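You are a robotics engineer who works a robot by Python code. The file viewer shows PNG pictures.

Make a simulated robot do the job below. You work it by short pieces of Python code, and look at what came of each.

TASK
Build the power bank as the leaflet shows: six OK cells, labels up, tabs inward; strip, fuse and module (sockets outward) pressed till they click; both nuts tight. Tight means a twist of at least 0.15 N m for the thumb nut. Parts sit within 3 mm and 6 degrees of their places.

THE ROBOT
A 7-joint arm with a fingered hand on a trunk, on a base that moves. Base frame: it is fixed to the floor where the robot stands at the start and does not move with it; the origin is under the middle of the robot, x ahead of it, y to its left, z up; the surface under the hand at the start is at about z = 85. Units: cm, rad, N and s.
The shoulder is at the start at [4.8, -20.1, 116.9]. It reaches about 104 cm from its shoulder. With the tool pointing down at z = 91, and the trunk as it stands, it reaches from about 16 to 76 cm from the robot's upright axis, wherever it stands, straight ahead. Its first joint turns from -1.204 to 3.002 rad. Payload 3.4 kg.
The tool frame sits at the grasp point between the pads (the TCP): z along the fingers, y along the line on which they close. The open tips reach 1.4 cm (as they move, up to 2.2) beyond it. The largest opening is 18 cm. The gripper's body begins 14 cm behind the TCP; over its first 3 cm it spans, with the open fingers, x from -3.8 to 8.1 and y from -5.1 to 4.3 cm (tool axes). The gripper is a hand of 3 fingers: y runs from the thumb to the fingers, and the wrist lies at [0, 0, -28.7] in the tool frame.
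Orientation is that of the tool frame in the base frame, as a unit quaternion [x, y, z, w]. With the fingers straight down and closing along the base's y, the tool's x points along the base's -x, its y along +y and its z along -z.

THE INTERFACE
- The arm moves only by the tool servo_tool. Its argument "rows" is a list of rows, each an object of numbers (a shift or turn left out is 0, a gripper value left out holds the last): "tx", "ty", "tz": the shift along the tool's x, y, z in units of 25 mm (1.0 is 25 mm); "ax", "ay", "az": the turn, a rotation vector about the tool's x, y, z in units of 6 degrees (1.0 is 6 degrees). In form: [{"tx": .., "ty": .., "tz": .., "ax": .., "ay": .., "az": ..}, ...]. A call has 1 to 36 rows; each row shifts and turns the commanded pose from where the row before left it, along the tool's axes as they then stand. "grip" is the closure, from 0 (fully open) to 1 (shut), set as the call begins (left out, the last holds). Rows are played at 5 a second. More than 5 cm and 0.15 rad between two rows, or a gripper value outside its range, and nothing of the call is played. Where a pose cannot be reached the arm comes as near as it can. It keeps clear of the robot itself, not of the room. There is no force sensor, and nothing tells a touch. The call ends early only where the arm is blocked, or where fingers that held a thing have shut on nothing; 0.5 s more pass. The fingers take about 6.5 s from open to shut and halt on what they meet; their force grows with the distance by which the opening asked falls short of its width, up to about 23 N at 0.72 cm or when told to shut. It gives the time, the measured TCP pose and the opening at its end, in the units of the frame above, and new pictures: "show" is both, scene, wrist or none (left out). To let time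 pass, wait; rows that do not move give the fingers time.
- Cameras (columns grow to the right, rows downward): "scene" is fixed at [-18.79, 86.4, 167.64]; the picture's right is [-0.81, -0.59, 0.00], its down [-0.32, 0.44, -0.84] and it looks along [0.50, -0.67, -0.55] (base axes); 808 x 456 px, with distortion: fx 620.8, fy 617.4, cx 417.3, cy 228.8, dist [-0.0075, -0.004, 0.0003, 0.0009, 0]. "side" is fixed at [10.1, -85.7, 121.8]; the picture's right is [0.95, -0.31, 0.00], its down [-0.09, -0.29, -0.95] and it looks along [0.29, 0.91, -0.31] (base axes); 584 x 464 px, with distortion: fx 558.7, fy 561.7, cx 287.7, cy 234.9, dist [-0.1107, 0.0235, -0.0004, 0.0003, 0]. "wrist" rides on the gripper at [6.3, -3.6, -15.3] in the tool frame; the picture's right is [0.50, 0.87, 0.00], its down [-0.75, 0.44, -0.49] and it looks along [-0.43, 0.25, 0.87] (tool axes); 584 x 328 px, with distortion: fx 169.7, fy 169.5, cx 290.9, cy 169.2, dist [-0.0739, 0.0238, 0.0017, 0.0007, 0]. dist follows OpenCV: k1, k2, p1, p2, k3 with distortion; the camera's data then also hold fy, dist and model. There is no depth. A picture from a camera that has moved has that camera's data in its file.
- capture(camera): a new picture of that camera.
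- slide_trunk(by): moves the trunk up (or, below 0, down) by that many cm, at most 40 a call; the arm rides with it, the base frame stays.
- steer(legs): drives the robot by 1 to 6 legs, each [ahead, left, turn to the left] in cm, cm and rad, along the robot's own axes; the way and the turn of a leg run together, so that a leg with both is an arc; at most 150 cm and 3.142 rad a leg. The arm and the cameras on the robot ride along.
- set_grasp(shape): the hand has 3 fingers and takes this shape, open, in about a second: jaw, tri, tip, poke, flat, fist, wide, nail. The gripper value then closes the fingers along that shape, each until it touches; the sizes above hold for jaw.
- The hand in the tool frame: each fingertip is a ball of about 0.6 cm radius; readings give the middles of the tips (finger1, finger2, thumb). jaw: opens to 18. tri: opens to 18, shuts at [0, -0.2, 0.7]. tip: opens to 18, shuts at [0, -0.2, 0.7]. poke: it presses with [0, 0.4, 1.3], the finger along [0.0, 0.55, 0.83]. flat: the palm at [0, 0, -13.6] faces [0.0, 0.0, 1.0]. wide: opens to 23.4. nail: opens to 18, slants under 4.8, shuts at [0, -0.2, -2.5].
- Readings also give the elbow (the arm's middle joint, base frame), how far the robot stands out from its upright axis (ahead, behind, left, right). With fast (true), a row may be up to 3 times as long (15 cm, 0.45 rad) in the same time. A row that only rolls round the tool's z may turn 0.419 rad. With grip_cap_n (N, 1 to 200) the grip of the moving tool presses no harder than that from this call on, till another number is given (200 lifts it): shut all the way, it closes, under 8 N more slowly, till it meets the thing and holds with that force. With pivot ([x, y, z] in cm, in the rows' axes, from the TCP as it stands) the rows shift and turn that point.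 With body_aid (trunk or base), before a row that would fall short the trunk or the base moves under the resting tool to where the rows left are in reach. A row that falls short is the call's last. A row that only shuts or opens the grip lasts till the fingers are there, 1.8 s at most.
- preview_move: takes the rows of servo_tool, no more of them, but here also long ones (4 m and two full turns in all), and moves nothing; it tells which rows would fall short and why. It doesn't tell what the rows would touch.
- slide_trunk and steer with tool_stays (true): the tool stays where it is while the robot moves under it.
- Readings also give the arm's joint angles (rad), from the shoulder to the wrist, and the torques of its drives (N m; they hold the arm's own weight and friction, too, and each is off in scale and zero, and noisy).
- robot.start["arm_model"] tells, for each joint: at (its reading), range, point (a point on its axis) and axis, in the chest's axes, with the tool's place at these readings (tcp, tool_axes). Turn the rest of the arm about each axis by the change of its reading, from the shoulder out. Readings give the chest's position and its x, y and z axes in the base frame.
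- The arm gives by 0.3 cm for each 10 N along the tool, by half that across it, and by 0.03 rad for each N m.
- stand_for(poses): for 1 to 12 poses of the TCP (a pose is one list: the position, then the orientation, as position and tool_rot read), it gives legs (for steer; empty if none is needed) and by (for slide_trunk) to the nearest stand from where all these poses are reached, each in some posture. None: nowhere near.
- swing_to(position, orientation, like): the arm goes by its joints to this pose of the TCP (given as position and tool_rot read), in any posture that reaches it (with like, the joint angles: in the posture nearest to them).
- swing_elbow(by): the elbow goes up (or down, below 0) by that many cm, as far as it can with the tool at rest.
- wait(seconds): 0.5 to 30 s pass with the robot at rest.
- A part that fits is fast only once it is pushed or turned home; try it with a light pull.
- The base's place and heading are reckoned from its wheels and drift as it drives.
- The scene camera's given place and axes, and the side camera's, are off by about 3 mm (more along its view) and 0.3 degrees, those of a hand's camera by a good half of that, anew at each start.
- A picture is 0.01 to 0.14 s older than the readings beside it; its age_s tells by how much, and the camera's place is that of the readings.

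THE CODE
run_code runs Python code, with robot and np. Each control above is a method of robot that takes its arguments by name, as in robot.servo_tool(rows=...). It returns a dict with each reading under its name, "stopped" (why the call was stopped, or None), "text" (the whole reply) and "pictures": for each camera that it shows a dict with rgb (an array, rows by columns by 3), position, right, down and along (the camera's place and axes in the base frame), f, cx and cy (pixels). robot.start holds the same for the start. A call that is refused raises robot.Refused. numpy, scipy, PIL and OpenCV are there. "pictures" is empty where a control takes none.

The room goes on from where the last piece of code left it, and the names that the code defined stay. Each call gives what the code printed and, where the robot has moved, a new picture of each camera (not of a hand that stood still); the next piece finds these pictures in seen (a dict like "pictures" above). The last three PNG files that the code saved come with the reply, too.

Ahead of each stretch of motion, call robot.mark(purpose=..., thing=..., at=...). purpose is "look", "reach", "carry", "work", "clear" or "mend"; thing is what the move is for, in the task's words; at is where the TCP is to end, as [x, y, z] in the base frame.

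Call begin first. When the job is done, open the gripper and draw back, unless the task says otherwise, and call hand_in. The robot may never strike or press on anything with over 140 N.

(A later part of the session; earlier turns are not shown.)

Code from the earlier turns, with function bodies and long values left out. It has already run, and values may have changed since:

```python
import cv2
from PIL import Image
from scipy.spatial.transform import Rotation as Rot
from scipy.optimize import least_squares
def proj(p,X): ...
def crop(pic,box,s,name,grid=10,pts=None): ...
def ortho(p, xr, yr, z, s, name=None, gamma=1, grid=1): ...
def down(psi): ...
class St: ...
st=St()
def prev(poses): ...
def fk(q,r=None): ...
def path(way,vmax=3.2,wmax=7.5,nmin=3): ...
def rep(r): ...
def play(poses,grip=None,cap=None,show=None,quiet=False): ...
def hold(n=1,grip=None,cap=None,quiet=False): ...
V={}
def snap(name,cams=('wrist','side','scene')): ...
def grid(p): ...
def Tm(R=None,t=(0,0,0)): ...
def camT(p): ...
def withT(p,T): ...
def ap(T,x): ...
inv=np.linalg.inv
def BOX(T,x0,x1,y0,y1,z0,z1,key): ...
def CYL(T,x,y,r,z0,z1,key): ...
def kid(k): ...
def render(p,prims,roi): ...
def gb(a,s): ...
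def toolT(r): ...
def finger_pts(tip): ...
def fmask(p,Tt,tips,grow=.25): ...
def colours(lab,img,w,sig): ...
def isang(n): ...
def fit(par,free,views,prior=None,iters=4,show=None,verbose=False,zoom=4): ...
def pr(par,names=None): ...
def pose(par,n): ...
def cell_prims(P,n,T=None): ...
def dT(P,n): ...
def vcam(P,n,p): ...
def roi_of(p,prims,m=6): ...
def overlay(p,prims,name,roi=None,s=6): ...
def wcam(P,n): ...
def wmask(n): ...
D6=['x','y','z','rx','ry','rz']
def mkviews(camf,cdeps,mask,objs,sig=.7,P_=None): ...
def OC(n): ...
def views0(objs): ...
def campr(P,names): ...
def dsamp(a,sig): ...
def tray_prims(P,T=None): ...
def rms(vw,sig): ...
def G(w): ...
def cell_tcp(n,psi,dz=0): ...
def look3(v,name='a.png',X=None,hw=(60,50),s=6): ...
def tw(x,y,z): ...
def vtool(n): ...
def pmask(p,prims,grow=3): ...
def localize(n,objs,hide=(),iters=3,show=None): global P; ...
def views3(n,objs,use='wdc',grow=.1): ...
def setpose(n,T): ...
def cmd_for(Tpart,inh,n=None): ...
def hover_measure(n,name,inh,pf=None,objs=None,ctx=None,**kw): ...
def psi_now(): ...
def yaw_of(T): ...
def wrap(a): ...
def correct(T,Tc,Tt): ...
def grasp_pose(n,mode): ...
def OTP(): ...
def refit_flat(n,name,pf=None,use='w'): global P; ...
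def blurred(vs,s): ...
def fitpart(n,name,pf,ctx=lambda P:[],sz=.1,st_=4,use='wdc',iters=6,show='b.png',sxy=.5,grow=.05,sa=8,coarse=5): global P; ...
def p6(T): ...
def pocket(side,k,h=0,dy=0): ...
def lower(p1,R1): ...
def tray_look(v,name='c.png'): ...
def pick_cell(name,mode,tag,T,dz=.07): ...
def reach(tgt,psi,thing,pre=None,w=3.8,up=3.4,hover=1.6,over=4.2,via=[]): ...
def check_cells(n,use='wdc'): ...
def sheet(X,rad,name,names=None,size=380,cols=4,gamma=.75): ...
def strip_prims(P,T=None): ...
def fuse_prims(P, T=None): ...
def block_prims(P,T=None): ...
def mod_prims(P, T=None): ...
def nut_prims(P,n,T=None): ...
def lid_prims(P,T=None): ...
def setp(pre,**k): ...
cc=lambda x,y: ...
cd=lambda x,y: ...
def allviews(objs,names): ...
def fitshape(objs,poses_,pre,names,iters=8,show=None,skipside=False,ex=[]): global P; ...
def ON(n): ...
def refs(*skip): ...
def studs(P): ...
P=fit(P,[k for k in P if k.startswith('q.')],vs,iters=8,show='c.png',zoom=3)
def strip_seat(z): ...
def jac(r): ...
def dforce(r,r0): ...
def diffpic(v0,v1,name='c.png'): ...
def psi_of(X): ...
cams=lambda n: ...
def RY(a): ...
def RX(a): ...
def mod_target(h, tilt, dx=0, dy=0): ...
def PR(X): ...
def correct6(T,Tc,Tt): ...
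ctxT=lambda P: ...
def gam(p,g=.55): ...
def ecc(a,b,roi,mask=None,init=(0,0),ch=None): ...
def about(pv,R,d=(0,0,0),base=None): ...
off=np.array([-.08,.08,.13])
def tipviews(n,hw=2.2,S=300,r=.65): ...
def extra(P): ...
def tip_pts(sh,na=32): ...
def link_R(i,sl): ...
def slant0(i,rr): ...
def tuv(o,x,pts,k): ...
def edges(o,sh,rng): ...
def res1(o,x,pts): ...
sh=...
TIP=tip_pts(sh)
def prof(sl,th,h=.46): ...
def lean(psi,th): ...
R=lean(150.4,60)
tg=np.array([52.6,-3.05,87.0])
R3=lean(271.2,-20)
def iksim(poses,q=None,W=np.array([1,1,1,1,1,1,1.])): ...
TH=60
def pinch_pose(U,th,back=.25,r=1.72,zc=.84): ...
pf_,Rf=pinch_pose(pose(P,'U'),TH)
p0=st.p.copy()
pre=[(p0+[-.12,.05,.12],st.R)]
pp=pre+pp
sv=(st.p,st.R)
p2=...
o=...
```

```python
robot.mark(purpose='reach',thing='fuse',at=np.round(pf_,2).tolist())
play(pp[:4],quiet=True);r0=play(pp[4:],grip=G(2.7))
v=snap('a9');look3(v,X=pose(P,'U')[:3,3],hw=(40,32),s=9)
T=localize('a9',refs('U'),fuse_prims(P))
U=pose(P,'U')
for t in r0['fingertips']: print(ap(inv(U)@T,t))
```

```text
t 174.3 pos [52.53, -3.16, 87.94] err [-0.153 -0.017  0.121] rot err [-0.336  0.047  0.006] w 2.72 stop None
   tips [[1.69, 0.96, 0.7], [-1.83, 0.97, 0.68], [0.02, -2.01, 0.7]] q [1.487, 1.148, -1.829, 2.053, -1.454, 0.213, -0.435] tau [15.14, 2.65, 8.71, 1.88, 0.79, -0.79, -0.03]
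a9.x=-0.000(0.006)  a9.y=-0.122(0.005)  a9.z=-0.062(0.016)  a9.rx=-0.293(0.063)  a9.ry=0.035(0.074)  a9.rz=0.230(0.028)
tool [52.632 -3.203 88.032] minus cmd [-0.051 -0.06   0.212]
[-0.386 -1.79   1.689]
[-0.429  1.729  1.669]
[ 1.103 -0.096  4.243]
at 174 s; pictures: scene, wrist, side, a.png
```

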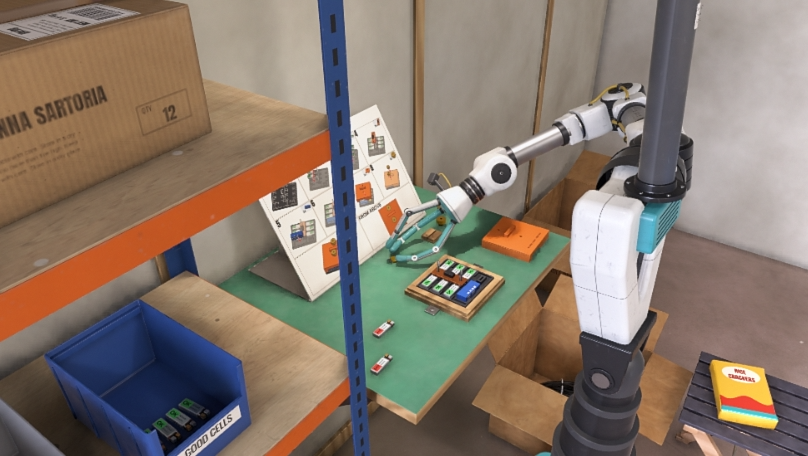

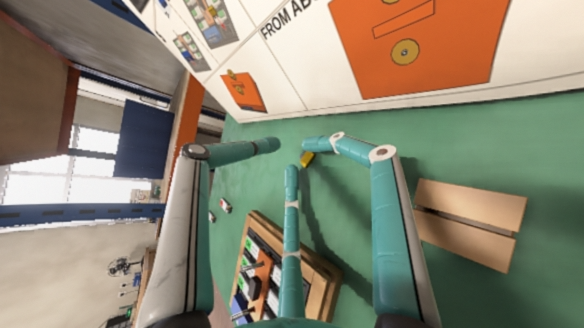

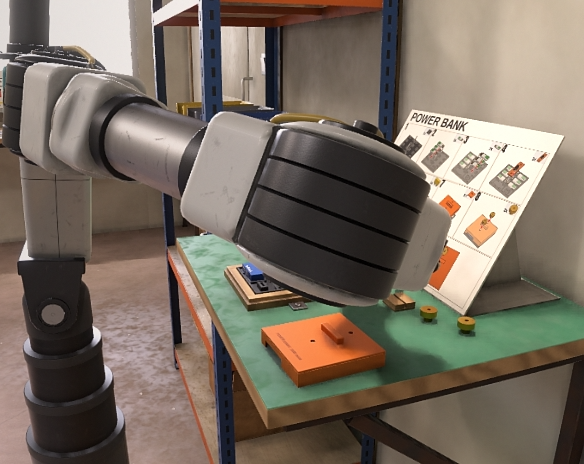

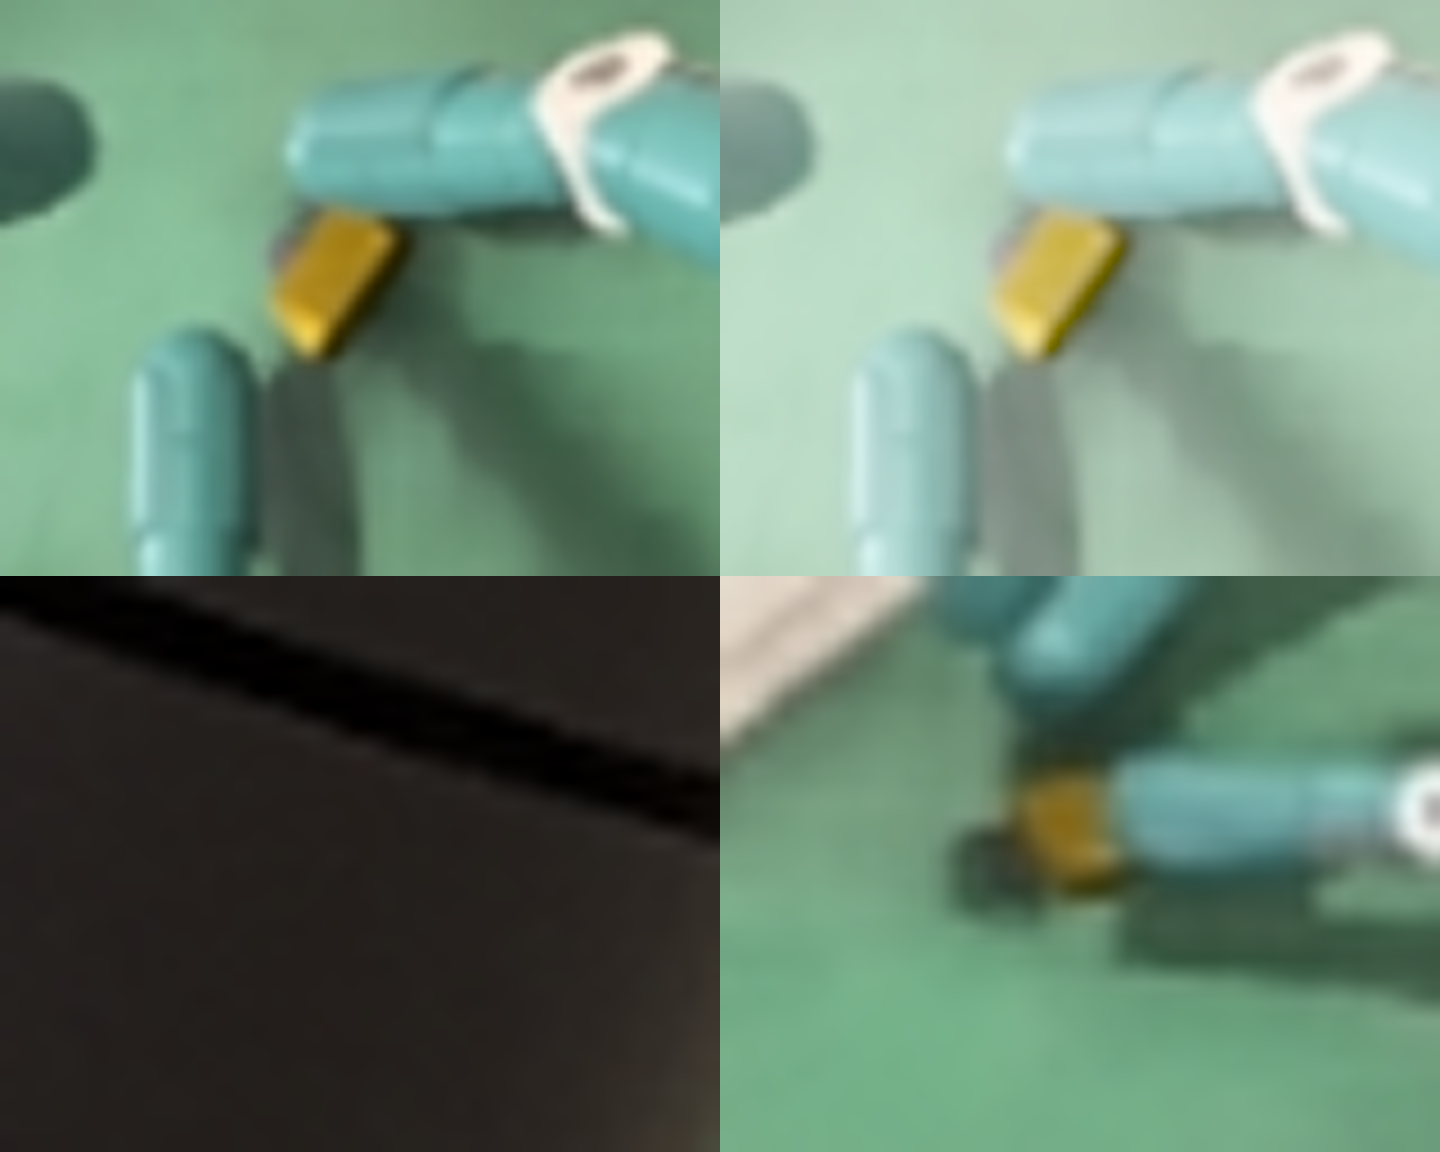

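```python
w_,d_,c_=cams('a9')
o=[overlay(gam(w_,.7),fuse_prims(P),None,(290,140,325,178),16)]
Q0=dict(P);refit_flat('a9','U',fuse_prims)
o.append(overlay(gam(w_,.7),fuse_prims(P),None,(290,140,325,178),16))
print({k:round(P[k]-Q0[k],3) for k in('U.x','U.y','U.a')})
o2=[cv2.resize(ortho(wcam(P,n),(51,55),(-4.5,-.5),P['W.z']+.35,130,gamma=.7),o[0].shape[1::-1]) for n in('u8','a9')]
Image.fromarray(np.vstack([np.hstack(o),np.hstack(o2)])).save('a.png')
Image.fromarray(np.hstack([ortho(w_,(48.5,54),(-18.5,-12.5),P['W.z']+1.14,140,gamma=.7),cv2.resize(overlay(gam(w_,.7),block_prims(P),None,(405,165,535,285),8),(840,770))])).save('c.png')
```

```text
U.x=52.843(0.031)  U.y=-2.666(0.022)  U.a=60.698(1.739)
{'U.x': np.float64(0.037), 'U.y': np.float64(0.041), 'U.a': np.float64(0.29)}
at 174 s; pictures: b.png, a.png, c.png
```

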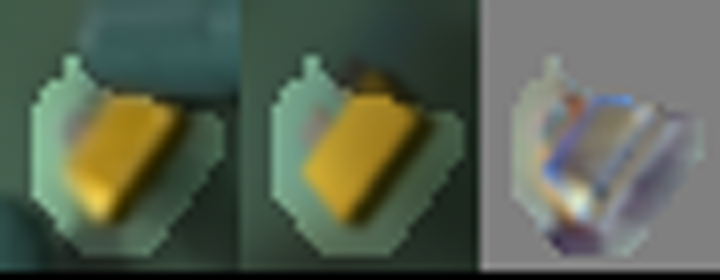

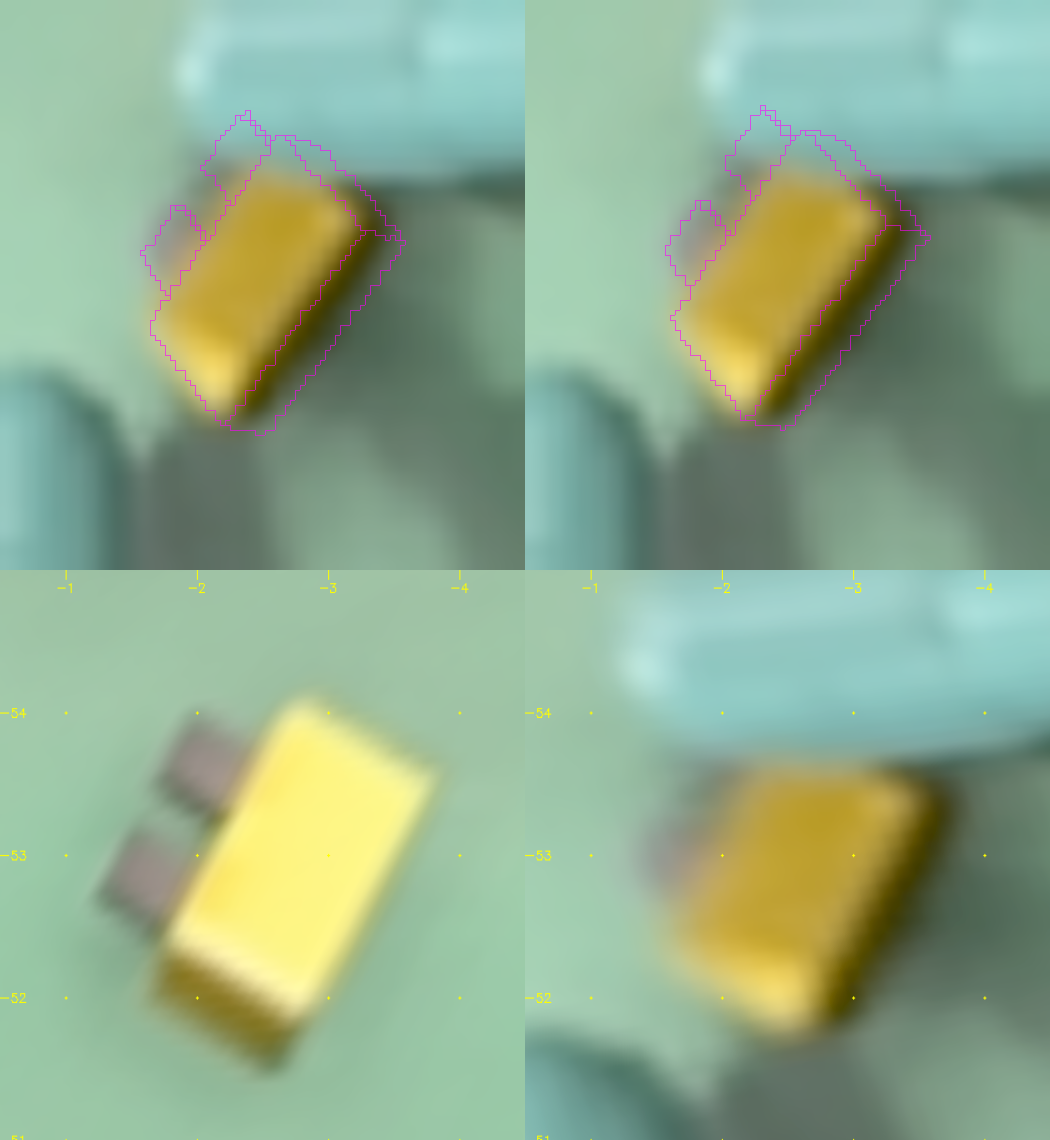

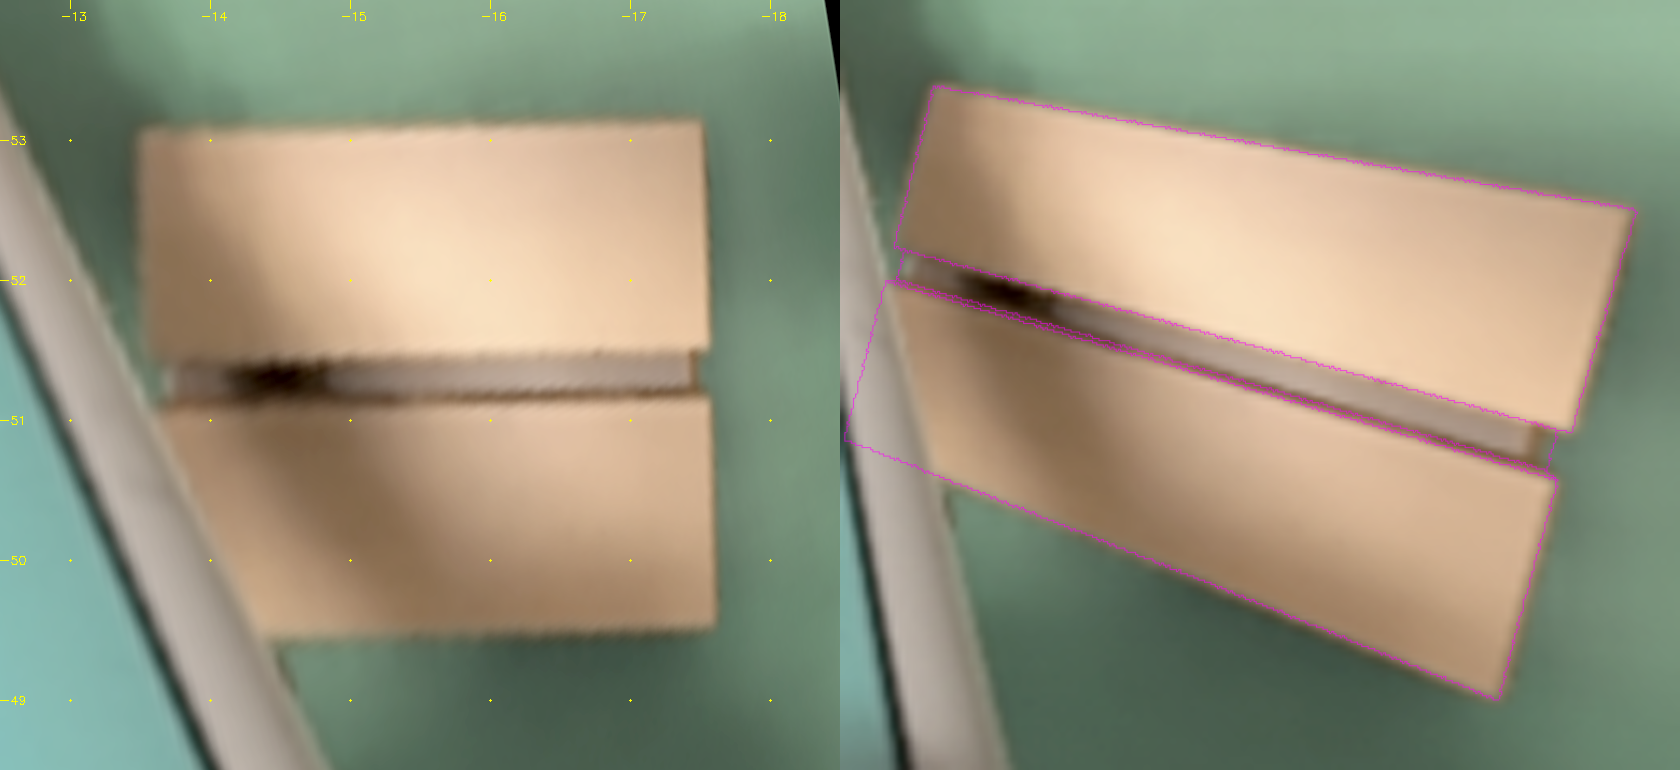

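```python
P['U.x']=Q0['U.x']+.02;P['U.y']=Q0['U.y']+.02;P['U.a']=60.4;U=pose(P,'U')
tp=np.array([ap(inv(U)@T,t) for t in r0['fingertips']])[:2].mean(0);print(tp)
d=U[:3,:3]@(np.array([-.24,0,.84-.246-.13])-tp);print(d)
r=lower(st.p+d,st.R);print(100*dforce(r,r0))
v=snap('d9');look3(v,X=U[:3,3],hw=(40,32),s=9)
T=localize('d9',refs('U'),fuse_prims(P))
for t in r['fingertips']: print(ap(inv(U)@T,t)+[0,0,.246])
```

```text
[-0.435 -0.023  1.679]
[ 0.076  0.181 -1.215]
t 175.6 pos [52.59, -2.99, 87.03] err [-0.17  -0.028  0.426] rot err [-0.229  0.062  0.172] w 2.72 stop None
   tips [[1.69, 0.96, 0.7], [-1.83, 0.97, 0.68], [0.02, -2.01, 0.7]] q [1.464, 1.136, -1.833, 2.039, -1.457, 0.195, -0.449] tau [14.36, 2.46, 9.18, 1.42, 0.79, -0.74, -0.08]
[ 0.919  0.636 -0.883]
d9.x=-0.186(0.008)  d9.y=-0.014(0.006)  d9.z=-0.012(0.020)  d9.rx=0.029(0.090)  d9.ry=0.107(0.092)  d9.rz=0.534(0.038)
tool [52.582 -2.851 86.793] minus cmd [-0.177  0.111  0.189]
[-0.117 -1.561  0.691]
[-0.183  1.959  0.684]
[1.352 0.134 3.256]
at 176 s; pictures: scene, wrist, side, a.png
```

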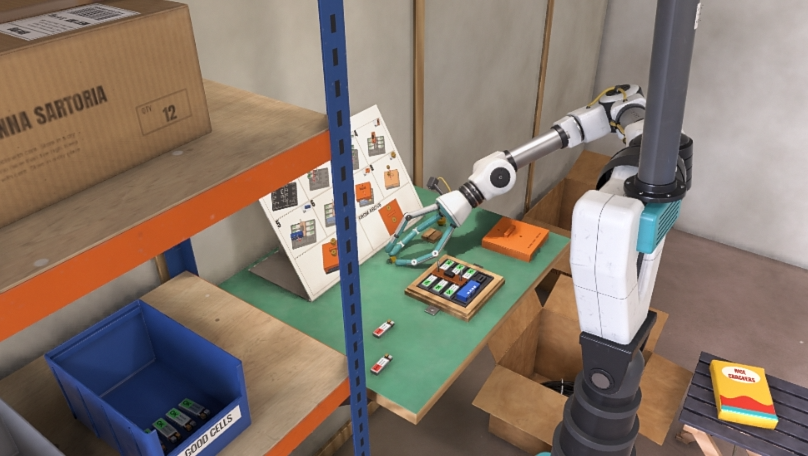

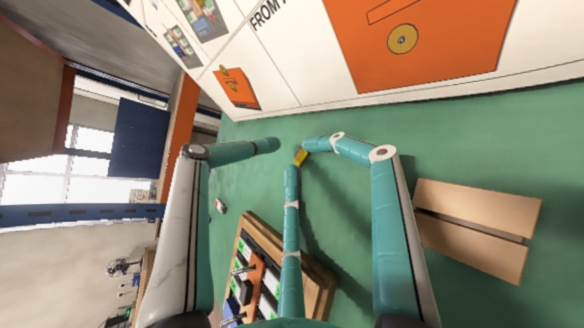

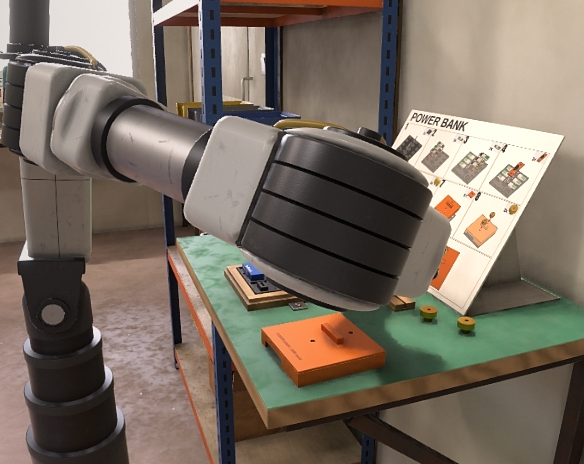

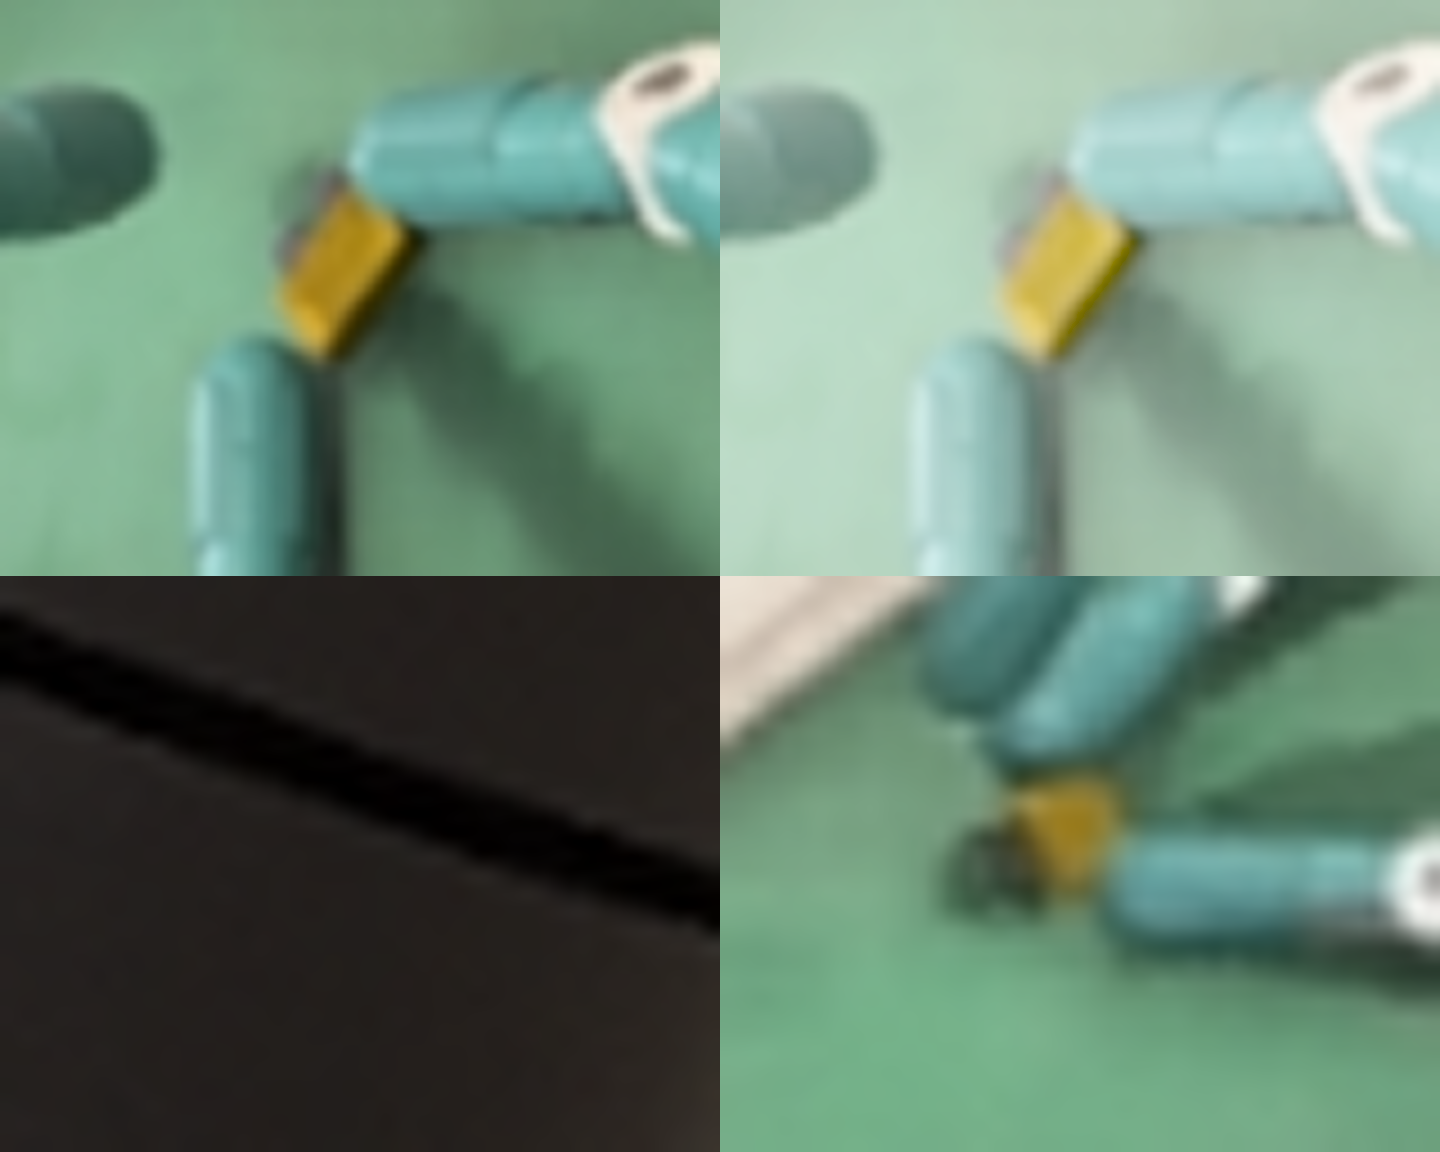

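```python
for n in ('a9','d9'):
    T=localize(n,refs(),iters=7,show='b.png')
    for t in r['fingertips'][:2]: print(ap(inv(U)@T,t)+[0,0,.246])
sa_,sb_=V['a9']['scene']['rgb'],V['d9']['scene']['rgb']
for roi in [(409,253,420,264),(431,244,441,255),(492,164,512,184)]:
    print(roi,ecc(sa_,sb_,roi,init=(0,4)))
c_=cams('d9')[2]
for X in ([-3.9,2.25,-2.1],[-5.1,2.9,-6.6],[0,0,-28.7]): print(proj(c_,ap(vtool('a9'),X)),proj(c_,ap(vtool('d9'),X))-proj(c_,ap(vtool('a9'),X)))
a_,b_=[V[n]['wrist']['rgb'][125:215,265:355].astype(float) for n in ('a9','d9')]
Image.fromarray(cv2.resize(np.clip(np.hstack([b_,128+3*(b_-a_)]),0,255).astype(np.uint8),None,fx=9,fy=9,interpolation=cv2.INTER_CUBIC)).save('a.png')
for roi in [(326,130,348,156),(284,198,300,210),(284,166,297,180)]: print(ecc(V['a9']['wrist']['rgb'],V['d9']['wrist']['rgb'],roi,ch=2))
```

```text
a9.x=0.009(0.005)  a9.y=-0.130(0.004)  a9.z=-0.072(0.012)  a9.rx=-0.282(0.052)  a9.ry=0.116(0.059)  a9.rz=0.201(0.024)
tool [52.642 -3.21  88.022] minus cmd [-0.041 -0.067  0.202]
[-0.416 -1.793  1.922]
[-0.458  1.726  1.908]
d9.x=-0.218(0.007)  d9.y=0.002(0.006)  d9.z=-0.021(0.013)  d9.rx=-0.576(0.071)  d9.ry=0.076(0.066)  d9.rz=0.617(0.034)
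tool [52.55  -2.836 86.783] minus cmd [-0.21   0.126  0.179]
[-0.128 -1.532  0.689]
[-0.2    1.988  0.662]
(409, 253, 420, 264) (array([-0.22,  4.03]), 0.877)
(431, 244, 441, 255) (array([-0.51,  4.19]), 0.964)
(492, 164, 512, 184) (array([-0.88,  4.23]), 0.993)
[414.199 257.693] [-0.562  5.323]
[433.756 249.764] [-0.669  5.233]
[495.095 170.405] [-1.437  4.886]
(array([-0.03,  0.01]), 0.968)
(array([-0.51,  0.04]), 0.938)
(array([-0.24, -0.31]), 0.994)
at 176 s; pictures: b.png, a.png
```

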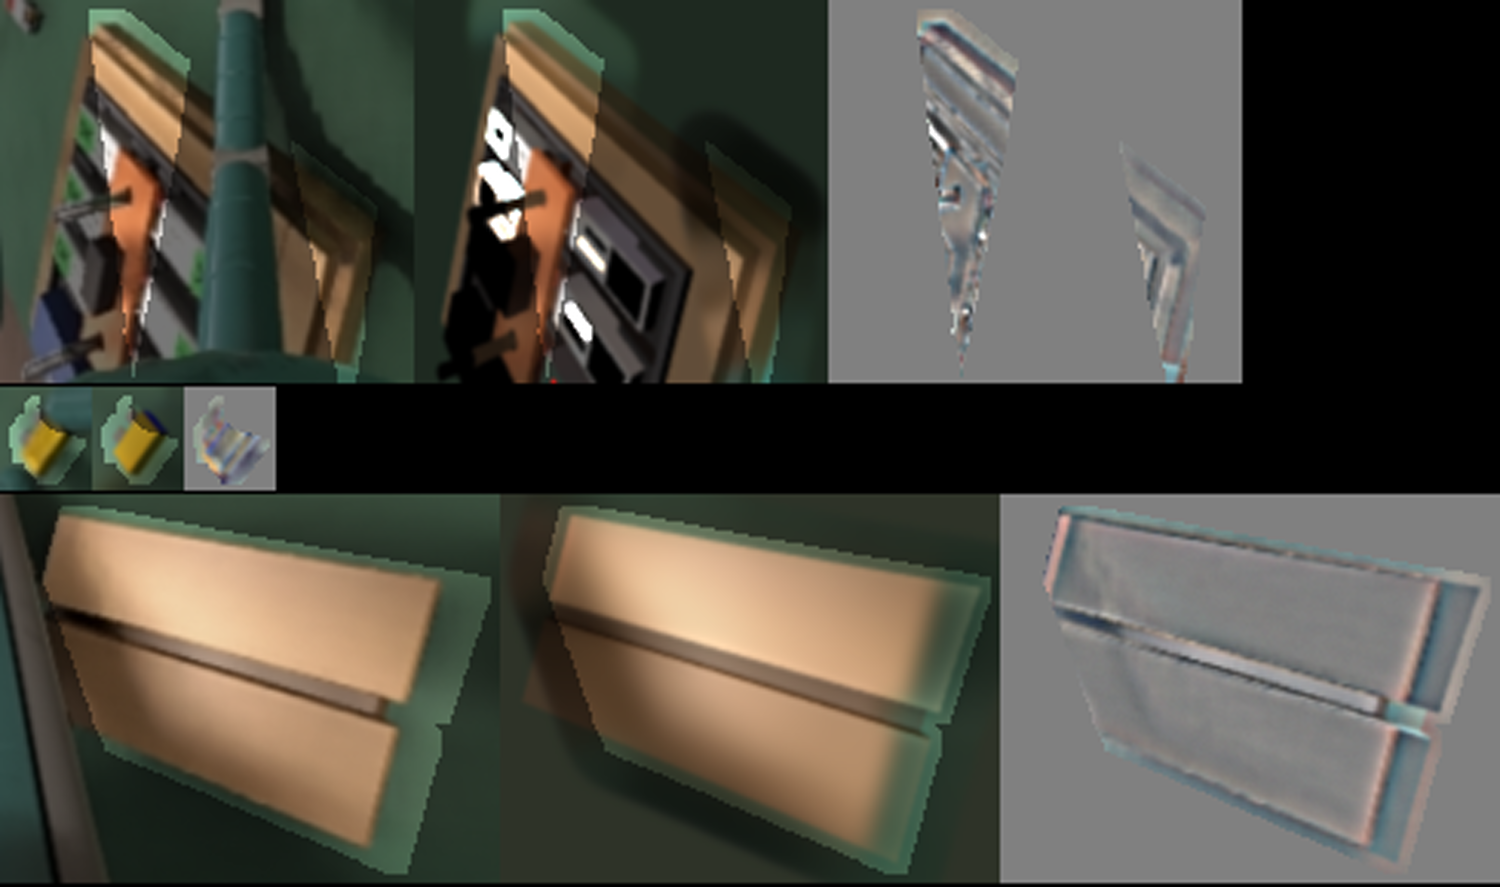

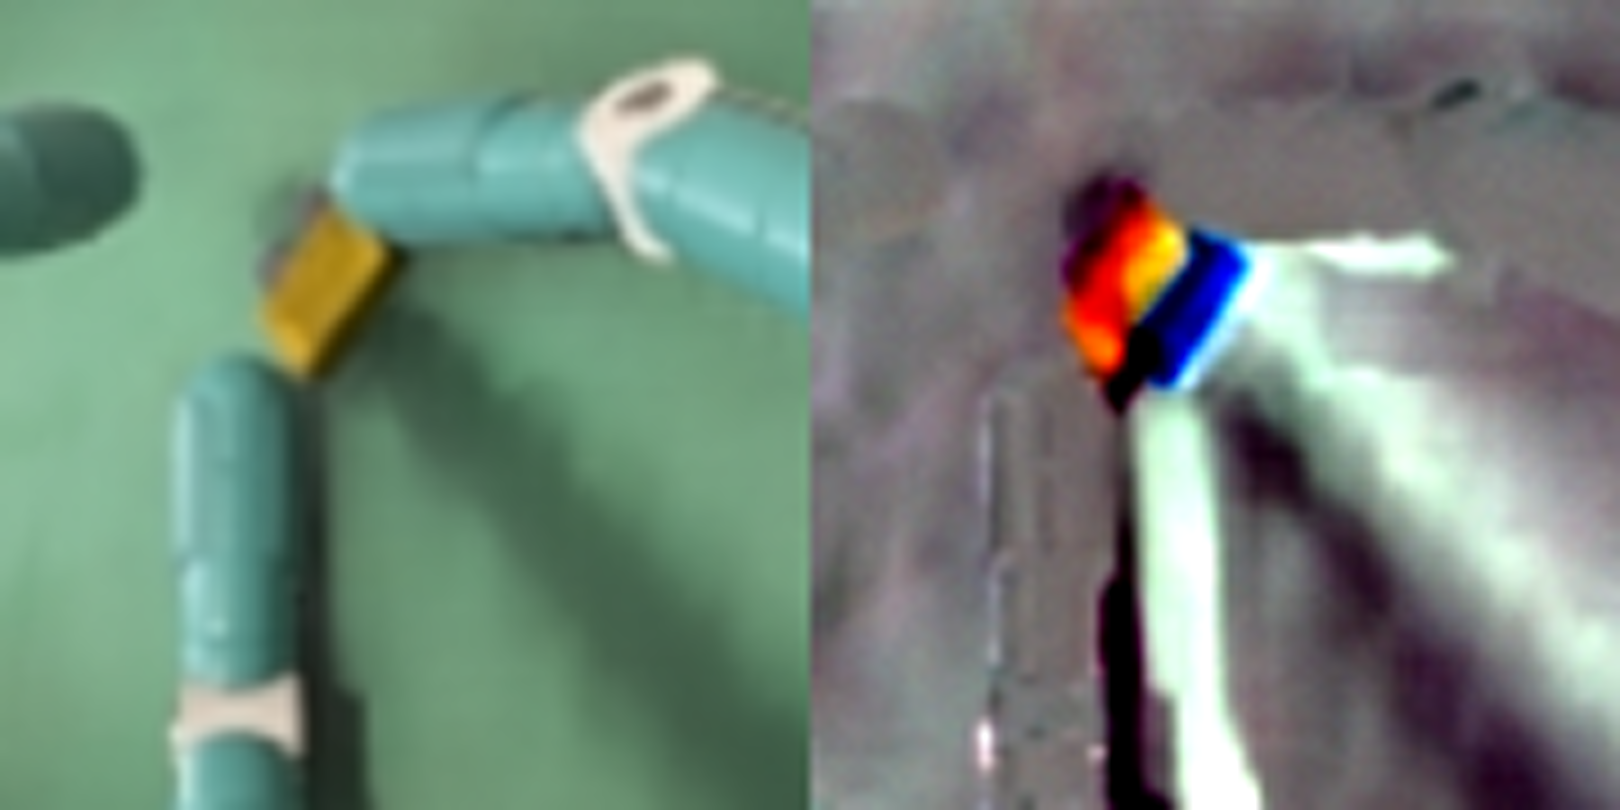

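```python
def init_tool(n,Tw):
    ks=[n+'.'+k for k in D6]
    def f(x):
        for k,a in zip(ks,x): P[k]=a
        D=inv(Tw)@vtool(n);return np.r_[D[:3,3],30*Rot.from_matrix(D[:3,:3]).as_rotvec()]
    f(least_squares(f,np.zeros(6)).x)
for dz in (-.95,-1.08):
    init_tool('d9',Tm(None,[.076,.181,dz])@vtool('a9'))
    T=localize('d9',refs(),iters=7,show='b.png');print(T[:3,3]-vtool('a9')[:3,3])
    for t in r['fingertips'][:2]: print(ap(inv(U)@T,t)+[0,0,.246])
for X in ([-3.9,2.25,-2.1],[-5.1,2.9,-6.6],[0,0,-28.7]): print(proj(c_,ap(vtool('d9'),X))-proj(c_,ap(vtool('a9'),X)))
crop(gam(c_,.8),(378,232,448,274),22,'a.png');
```

```text
d9.x=-0.101(0.005)  d9.y=-0.207(0.003)  d9.z=0.113(0.011)  d9.rx=-0.312(0.050)  d9.ry=0.171(0.055)  d9.rz=0.162(0.026)
tool [52.668 -3.046 86.917] minus cmd [-0.092 -0.084  0.313]
[ 0.026  0.164 -1.104]
[-0.262 -1.735  0.817]
[-0.305  1.785  0.803]
d9.x=-0.106(0.005)  d9.y=-0.207(0.003)  d9.z=0.116(0.011)  d9.rx=-0.308(0.050)  d9.ry=0.071(0.055)  d9.rz=0.173(0.026)
tool [52.664 -3.046 86.921] minus cmd [-0.096 -0.084  0.317]
[ 0.022  0.164 -1.101]
[-0.262 -1.733  0.824]
[-0.306  1.787  0.805]
[-0.51   4.314]
[-0.583  4.351]
[-0.807  4.508]
at 176 s; pictures: b.png, a.png
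```

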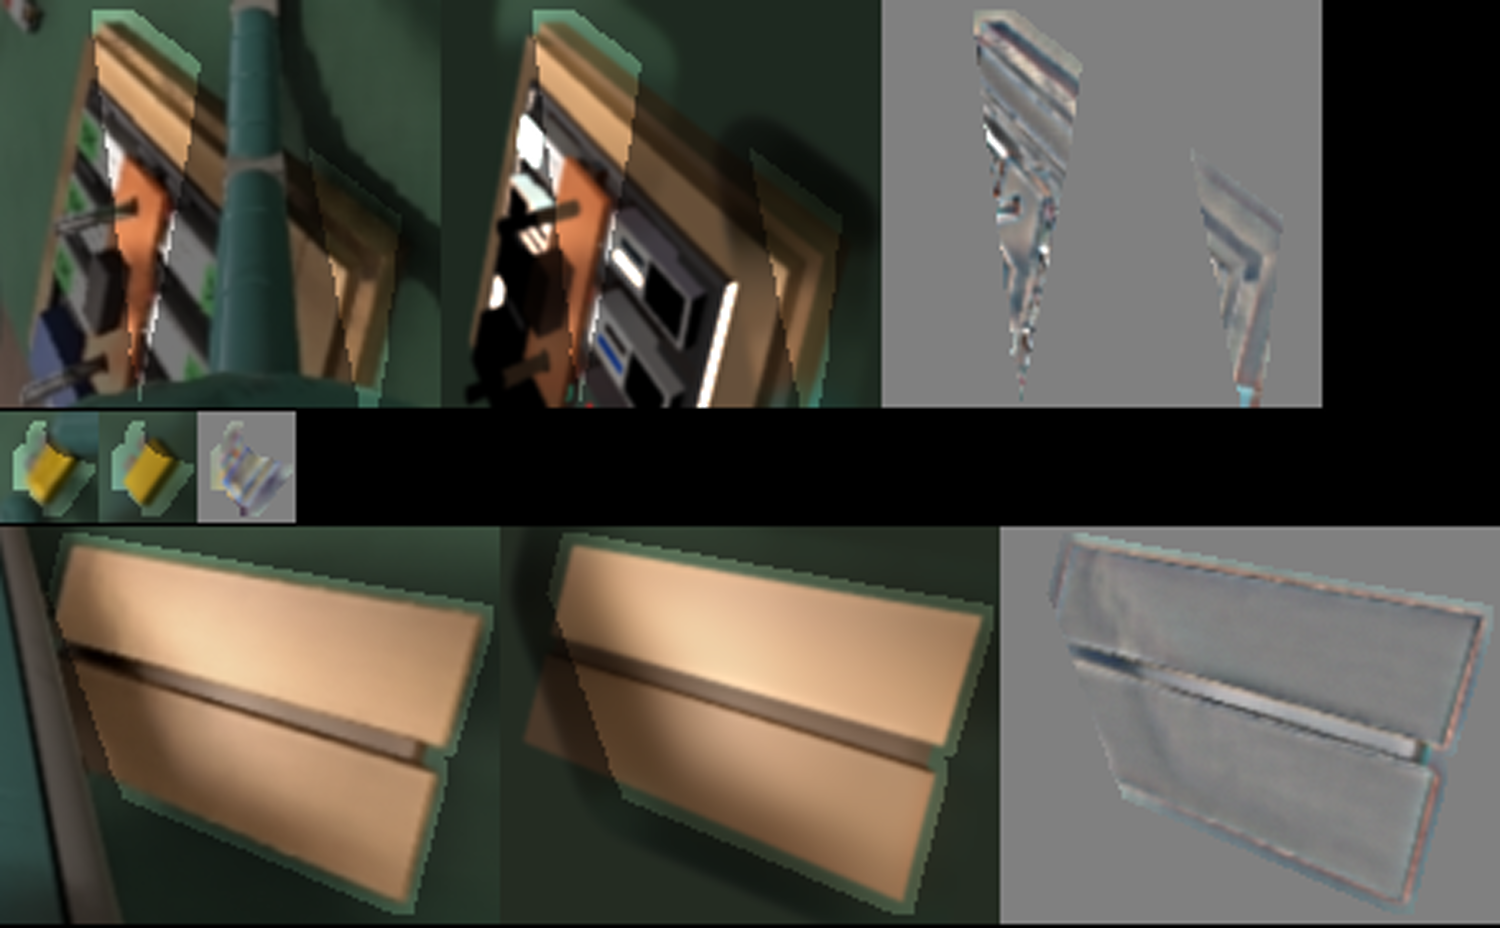

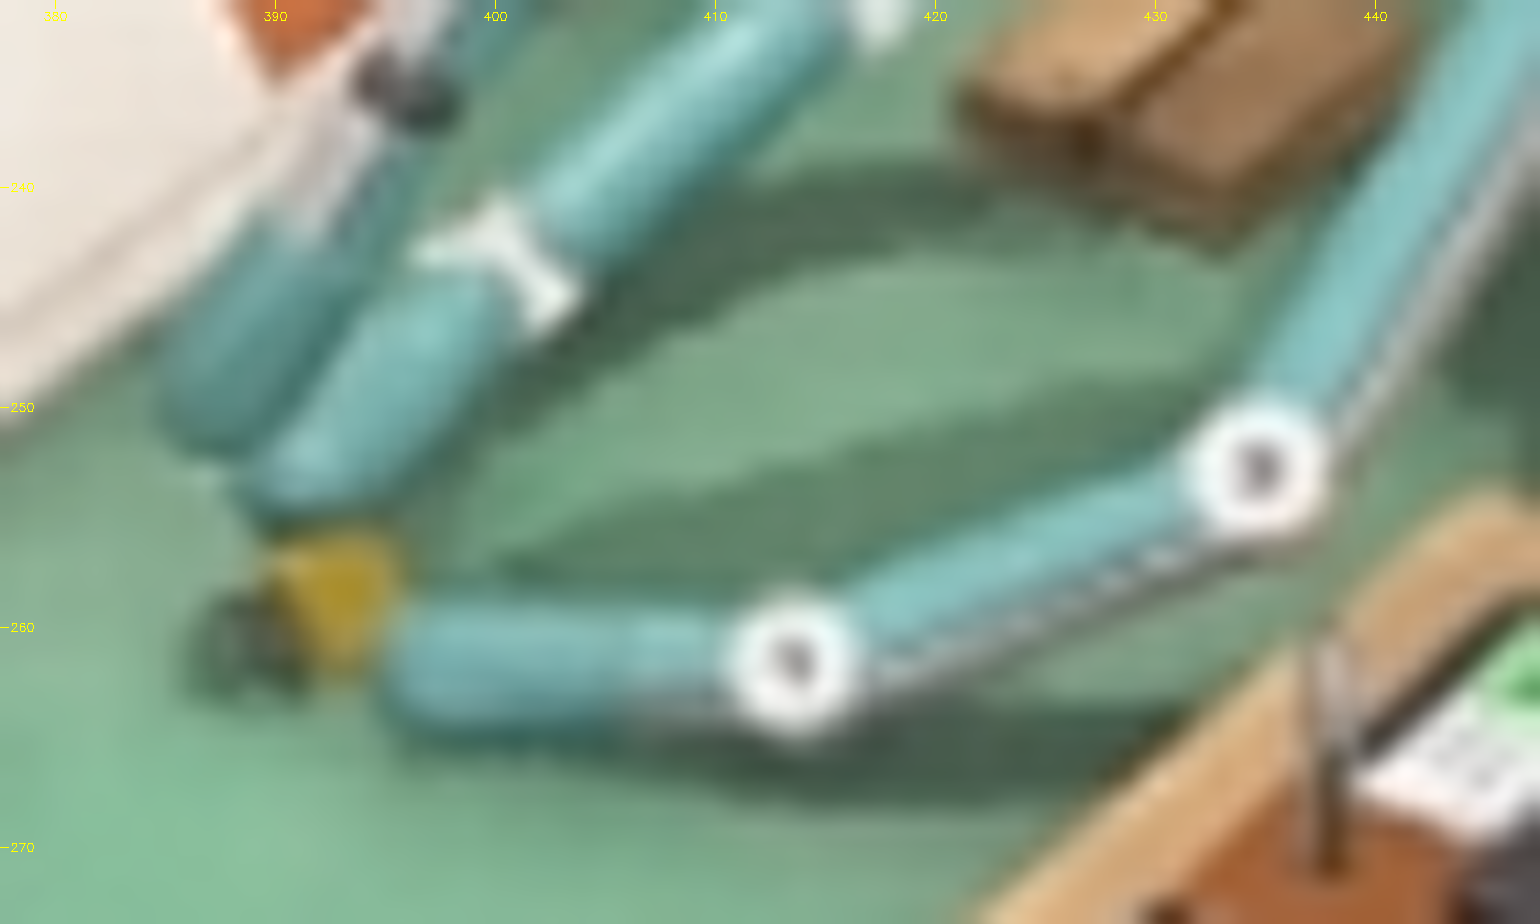

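```python
d=U[:3,:3]@np.array([.06,0,-.14]);p_=st.p.copy()
r=play([(p_+d*.5,st.R),(p_+d,st.R),(p_+d,st.R)],grip=G(1.6),cap=5);print(100*dforce(r,r0))
v=snap('g9');look3(v,X=U[:3,3],hw=(40,32),s=9)
```

```text
t 177.7 pos [52.68, -2.94, 86.9] err [-0.109 -0.03   0.436] rot err [ 0.008 -0.265  0.136] w 1.64 stop None
   tips [[1.24, 0.62, 0.71], [-1.47, 0.75, 0.77], [0.01, -1.36, 0.66]] q [1.459, 1.133, -1.831, 2.033, -1.454, 0.19, -0.456] tau [12.84, 3.58, 7.39, 1.08, 0.48, 0.0, -0.07]
[-0.519 -1.523 -2.813]
at 178 s; pictures: scene, wrist, side, a.png
```

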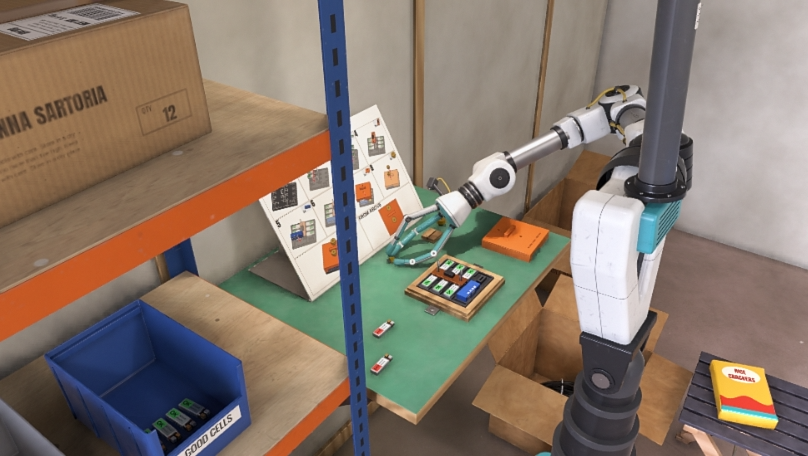

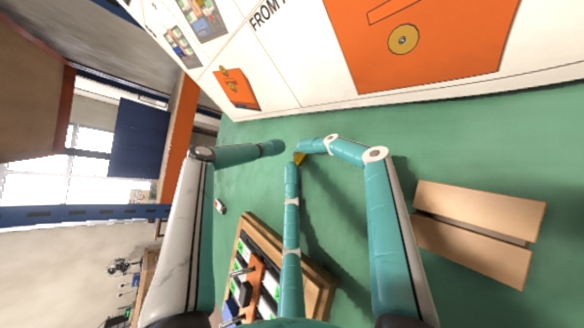

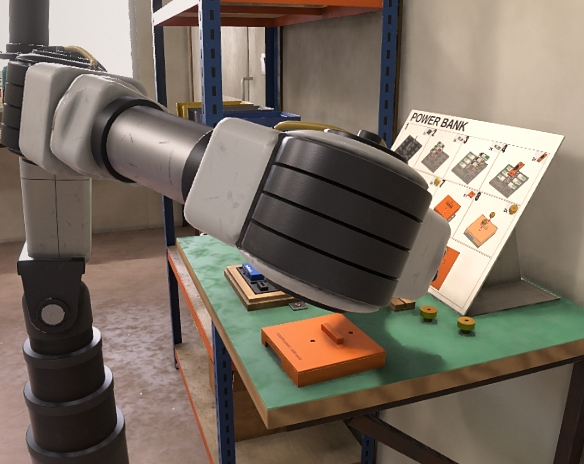

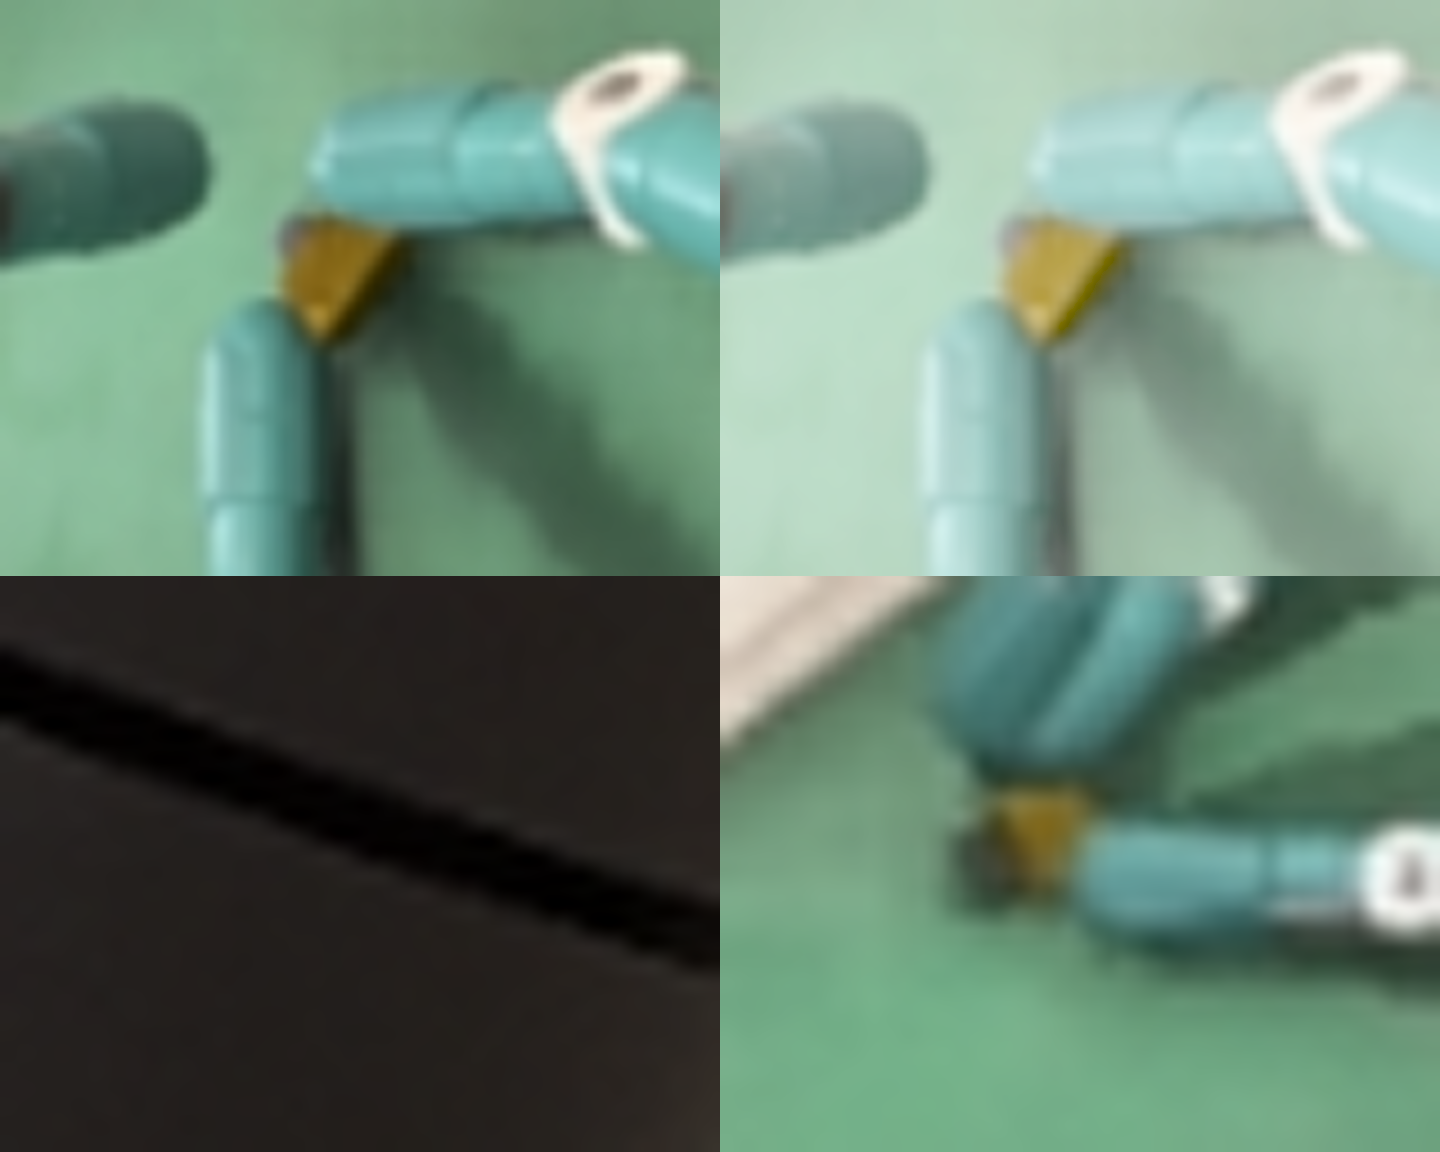

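```python
robot.mark(purpose='carry',thing='fuse',at=[50.9,-15.6,87.5])
p_=st.p.copy()
r=play([(p_+[0,0,z_],st.R) for z_ in (.2,.5,.9,1.2)]);print(100*dforce(r,r0))
v=snap('l9');look3(v,X=U[:3,3]+[0,0,.8],hw=(40,32),s=9)
```

```text
t 179.3 pos [52.64, -2.9, 87.94] err [-0.149  0.01   0.276] rot err [-0.255 -0.034  0.117] w 1.74 stop None
   tips [[1.32, 0.83, 0.68], [-1.28, 0.76, 0.66], [0.01, -1.36, 0.66]] q [1.485, 1.141, -1.826, 2.049, -1.471, 0.213, -0.415] tau [14.98, 2.17, 9.01, 2.23, 0.8, -0.76, 0.0]
[-0.234  0.711 -0.017]
at 179 s; pictures: scene, wrist, side, a.png
```

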